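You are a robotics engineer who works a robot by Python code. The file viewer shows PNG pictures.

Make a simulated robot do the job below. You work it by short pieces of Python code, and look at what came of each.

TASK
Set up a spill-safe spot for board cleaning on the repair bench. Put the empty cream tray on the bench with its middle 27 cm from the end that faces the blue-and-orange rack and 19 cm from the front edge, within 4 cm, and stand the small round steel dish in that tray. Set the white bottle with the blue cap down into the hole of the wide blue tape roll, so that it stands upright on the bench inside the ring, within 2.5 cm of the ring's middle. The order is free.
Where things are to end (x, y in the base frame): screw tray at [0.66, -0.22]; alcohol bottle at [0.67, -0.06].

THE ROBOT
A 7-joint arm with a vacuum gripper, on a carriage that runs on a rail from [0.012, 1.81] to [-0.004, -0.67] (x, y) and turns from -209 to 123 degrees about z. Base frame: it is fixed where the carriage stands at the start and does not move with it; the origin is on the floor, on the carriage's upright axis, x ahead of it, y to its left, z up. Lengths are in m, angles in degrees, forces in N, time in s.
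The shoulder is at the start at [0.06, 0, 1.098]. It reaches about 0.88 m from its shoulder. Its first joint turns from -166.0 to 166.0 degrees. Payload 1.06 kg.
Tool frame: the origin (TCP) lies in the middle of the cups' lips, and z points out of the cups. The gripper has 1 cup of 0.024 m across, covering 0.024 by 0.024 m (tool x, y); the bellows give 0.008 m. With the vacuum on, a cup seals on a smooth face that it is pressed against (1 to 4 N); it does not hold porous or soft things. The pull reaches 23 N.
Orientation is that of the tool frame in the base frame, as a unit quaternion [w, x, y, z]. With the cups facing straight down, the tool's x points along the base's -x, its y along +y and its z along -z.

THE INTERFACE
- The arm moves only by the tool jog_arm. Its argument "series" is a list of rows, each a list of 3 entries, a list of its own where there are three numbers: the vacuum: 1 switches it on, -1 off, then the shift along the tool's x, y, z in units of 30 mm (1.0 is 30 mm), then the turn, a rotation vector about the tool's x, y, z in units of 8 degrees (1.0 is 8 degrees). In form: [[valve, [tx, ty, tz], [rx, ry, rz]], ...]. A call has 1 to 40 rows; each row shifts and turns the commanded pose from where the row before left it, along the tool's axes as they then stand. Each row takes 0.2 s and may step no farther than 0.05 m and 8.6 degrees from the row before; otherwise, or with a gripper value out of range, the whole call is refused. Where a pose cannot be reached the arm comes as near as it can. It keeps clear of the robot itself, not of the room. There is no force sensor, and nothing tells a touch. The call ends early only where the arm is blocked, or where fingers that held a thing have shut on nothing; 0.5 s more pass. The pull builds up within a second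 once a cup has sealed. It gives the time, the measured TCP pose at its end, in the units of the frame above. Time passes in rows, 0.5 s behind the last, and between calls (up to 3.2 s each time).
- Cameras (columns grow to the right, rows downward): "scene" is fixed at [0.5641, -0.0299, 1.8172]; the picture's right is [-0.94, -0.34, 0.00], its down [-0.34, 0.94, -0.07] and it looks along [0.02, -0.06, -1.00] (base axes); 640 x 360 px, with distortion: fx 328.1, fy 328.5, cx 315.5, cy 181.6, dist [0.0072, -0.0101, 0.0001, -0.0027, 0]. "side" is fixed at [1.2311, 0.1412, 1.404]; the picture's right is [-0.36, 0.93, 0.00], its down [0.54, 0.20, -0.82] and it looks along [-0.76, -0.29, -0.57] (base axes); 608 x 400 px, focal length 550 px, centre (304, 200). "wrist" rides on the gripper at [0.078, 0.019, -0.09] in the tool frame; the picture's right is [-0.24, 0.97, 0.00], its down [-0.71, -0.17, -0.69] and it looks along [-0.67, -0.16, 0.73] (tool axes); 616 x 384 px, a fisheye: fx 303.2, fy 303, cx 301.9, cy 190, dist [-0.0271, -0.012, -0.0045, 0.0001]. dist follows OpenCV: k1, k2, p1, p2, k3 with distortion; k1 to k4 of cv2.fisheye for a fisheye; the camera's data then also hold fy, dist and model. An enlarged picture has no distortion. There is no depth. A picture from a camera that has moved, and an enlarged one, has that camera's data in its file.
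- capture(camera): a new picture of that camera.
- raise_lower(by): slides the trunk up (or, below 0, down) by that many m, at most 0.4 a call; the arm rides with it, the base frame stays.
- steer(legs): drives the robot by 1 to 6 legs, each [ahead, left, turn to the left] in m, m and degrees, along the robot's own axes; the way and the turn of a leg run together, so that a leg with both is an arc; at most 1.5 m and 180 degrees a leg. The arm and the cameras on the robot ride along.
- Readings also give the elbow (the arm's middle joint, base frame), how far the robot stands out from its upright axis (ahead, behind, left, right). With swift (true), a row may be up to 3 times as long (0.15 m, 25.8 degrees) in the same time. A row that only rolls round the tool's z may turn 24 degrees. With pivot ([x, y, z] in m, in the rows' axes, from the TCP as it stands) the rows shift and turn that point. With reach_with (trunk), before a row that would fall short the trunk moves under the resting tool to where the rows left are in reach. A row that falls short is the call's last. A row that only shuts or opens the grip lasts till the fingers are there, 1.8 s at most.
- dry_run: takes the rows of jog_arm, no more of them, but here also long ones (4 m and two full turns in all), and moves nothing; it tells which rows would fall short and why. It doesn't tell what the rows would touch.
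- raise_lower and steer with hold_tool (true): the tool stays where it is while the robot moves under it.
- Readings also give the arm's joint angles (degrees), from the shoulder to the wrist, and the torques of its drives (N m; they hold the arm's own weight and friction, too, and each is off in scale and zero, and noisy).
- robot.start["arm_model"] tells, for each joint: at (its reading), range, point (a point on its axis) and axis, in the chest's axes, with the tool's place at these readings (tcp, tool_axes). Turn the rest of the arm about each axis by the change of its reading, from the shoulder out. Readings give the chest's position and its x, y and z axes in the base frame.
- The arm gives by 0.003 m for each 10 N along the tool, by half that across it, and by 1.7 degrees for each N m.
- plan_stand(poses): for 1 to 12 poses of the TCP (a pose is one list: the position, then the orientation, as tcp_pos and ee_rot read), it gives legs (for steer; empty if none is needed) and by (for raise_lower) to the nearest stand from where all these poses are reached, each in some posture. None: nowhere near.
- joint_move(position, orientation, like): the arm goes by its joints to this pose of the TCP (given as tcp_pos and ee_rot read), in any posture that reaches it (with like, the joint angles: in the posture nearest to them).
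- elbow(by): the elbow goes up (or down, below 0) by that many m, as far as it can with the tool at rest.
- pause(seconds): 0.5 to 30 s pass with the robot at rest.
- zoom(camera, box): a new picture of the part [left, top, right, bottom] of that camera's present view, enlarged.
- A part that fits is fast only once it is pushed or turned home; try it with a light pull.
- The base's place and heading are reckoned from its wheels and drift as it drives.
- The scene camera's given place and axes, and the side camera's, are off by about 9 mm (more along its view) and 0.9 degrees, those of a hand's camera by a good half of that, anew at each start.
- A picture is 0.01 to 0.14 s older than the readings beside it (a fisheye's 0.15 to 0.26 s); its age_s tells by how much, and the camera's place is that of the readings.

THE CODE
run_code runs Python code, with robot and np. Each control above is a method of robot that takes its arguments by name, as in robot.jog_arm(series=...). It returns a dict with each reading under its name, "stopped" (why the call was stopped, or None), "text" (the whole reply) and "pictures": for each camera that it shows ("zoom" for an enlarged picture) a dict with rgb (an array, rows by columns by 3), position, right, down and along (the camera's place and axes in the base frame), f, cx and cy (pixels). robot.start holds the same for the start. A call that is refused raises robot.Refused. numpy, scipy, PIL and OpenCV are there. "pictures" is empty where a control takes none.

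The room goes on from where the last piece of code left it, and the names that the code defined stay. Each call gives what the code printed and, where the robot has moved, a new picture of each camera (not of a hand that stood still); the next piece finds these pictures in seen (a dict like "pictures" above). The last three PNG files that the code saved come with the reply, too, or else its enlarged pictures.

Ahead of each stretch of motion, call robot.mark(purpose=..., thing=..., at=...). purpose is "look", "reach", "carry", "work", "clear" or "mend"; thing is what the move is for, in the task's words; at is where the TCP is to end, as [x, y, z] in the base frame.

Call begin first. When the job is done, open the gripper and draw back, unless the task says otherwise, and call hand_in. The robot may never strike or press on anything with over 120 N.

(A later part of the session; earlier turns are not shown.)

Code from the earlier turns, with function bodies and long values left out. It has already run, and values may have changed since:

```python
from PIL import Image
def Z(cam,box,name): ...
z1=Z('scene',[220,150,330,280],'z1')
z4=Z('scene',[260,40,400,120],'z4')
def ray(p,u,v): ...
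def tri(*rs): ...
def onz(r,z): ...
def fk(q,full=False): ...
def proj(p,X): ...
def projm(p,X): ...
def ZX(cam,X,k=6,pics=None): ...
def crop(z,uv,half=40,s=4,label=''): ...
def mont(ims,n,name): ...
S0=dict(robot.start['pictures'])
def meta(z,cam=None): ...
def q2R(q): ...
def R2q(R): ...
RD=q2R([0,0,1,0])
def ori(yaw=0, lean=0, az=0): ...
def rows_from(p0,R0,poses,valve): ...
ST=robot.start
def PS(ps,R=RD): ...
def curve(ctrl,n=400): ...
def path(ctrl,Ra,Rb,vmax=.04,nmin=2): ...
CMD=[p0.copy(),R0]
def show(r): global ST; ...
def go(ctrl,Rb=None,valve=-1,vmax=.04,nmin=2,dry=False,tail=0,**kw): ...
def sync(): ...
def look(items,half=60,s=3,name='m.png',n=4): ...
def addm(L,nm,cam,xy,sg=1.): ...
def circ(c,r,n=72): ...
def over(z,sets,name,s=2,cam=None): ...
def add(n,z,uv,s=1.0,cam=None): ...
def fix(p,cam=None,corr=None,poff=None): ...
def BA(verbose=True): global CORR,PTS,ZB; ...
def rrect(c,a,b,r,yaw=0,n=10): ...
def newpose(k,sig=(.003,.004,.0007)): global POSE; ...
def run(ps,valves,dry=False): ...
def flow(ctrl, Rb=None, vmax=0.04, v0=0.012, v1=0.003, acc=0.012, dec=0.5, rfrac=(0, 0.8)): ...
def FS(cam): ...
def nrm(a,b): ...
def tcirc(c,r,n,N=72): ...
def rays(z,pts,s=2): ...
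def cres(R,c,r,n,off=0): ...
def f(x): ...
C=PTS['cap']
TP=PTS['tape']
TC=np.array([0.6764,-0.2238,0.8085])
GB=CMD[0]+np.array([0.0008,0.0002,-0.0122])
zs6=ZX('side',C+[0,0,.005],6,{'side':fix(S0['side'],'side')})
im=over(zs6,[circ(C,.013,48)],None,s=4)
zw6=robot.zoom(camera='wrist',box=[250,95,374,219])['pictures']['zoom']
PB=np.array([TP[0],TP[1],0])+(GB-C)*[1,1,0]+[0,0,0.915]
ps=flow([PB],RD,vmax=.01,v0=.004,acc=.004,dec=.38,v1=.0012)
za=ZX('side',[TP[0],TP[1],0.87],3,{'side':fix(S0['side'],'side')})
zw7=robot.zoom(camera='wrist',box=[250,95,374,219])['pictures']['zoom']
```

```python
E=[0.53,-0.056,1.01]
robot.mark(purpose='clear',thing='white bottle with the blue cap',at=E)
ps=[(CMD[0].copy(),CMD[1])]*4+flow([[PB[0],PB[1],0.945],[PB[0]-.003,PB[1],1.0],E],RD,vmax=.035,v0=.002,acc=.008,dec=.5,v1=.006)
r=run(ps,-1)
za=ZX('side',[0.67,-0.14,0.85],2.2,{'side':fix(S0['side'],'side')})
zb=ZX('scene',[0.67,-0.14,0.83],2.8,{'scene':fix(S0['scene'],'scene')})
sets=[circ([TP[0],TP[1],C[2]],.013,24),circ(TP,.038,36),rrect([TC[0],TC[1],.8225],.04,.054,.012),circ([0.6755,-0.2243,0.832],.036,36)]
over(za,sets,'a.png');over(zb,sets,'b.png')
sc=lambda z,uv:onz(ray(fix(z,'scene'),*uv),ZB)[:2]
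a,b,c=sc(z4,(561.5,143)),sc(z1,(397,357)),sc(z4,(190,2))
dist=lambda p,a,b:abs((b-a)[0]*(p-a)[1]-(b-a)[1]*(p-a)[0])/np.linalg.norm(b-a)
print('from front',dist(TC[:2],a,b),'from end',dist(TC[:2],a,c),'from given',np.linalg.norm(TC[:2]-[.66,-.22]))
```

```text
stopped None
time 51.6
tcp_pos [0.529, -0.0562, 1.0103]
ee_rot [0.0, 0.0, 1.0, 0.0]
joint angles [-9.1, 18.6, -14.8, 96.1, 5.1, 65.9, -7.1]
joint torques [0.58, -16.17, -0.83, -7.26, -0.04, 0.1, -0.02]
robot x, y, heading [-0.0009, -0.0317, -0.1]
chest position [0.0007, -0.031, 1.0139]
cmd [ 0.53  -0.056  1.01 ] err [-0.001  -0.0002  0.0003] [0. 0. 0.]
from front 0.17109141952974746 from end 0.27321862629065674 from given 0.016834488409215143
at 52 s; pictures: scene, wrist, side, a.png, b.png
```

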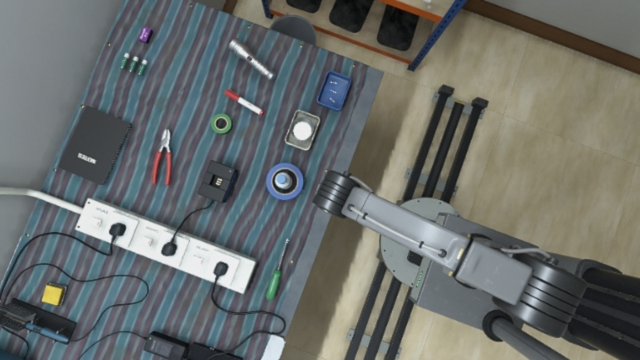

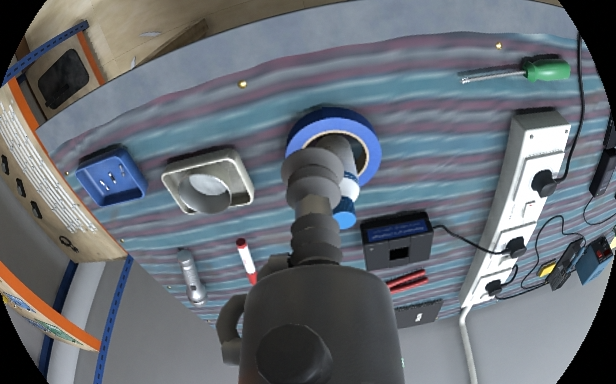

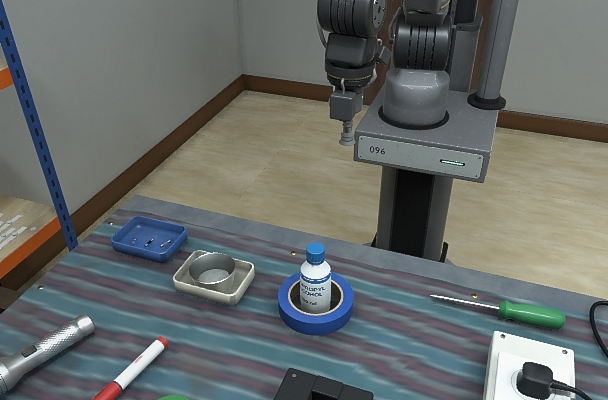

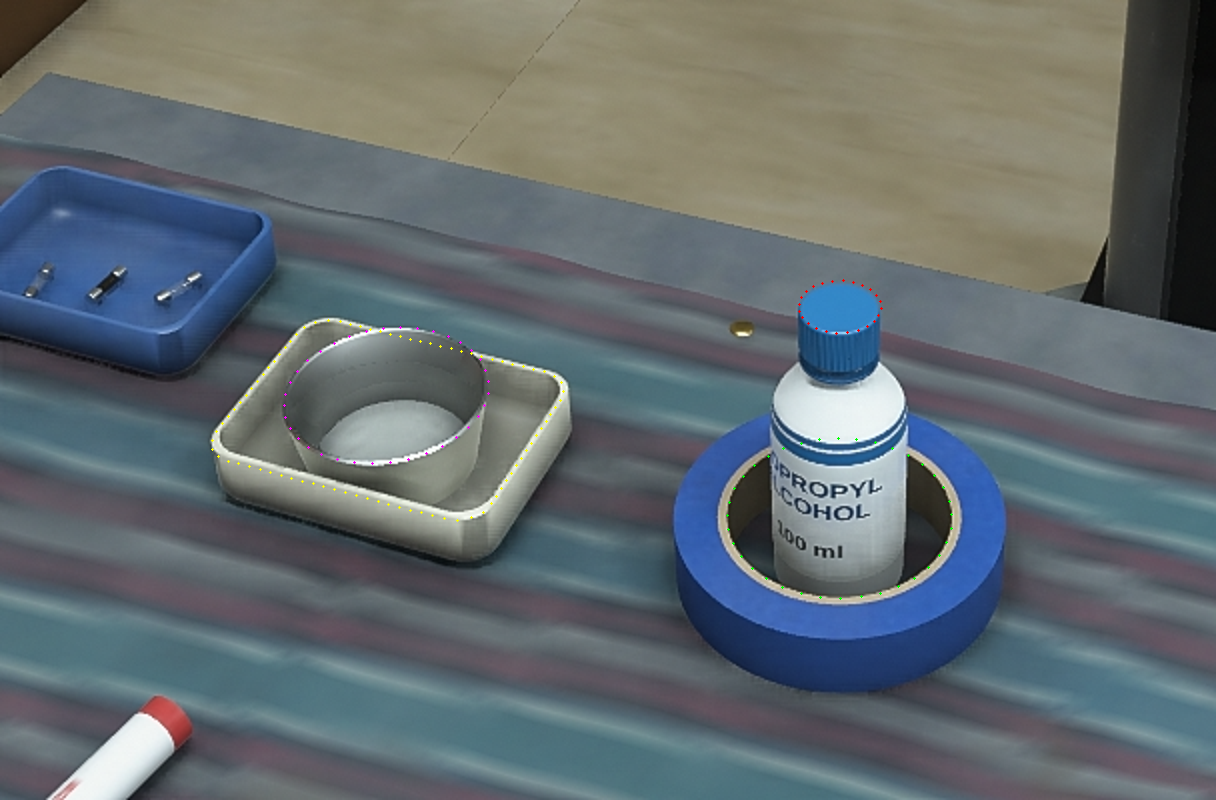

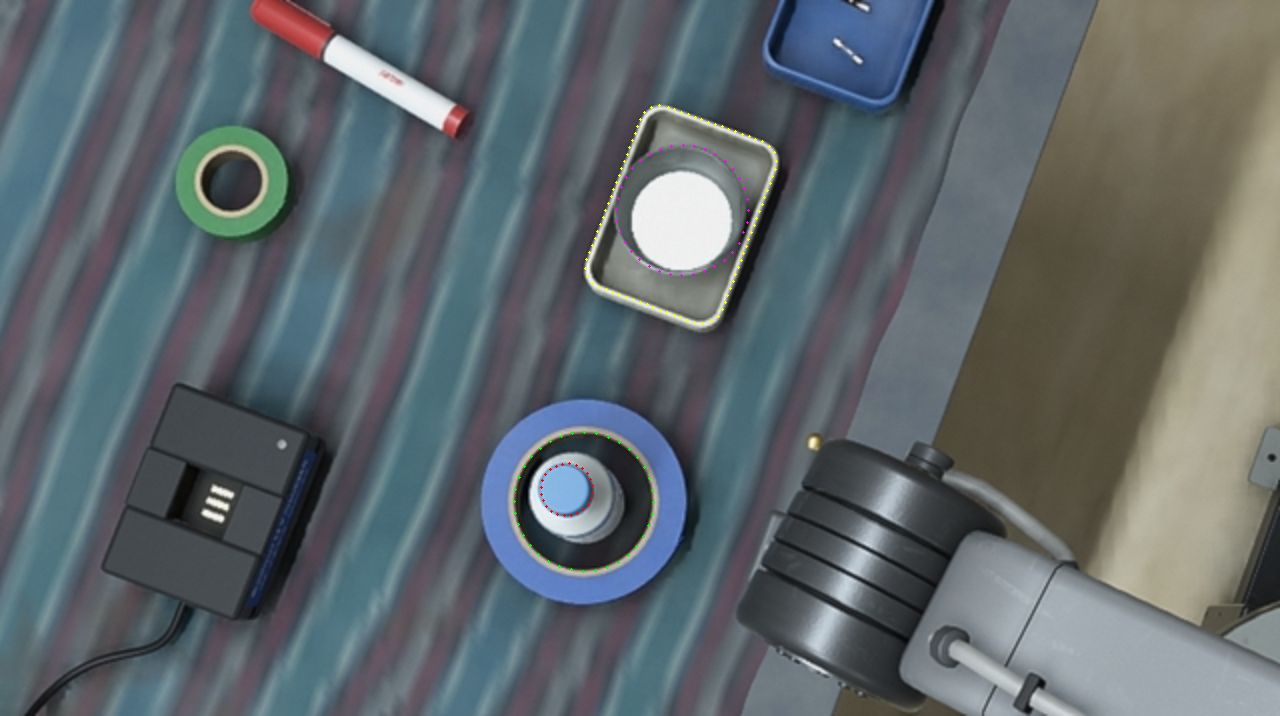

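Request:
hand_in()

```text
Handed in.
```

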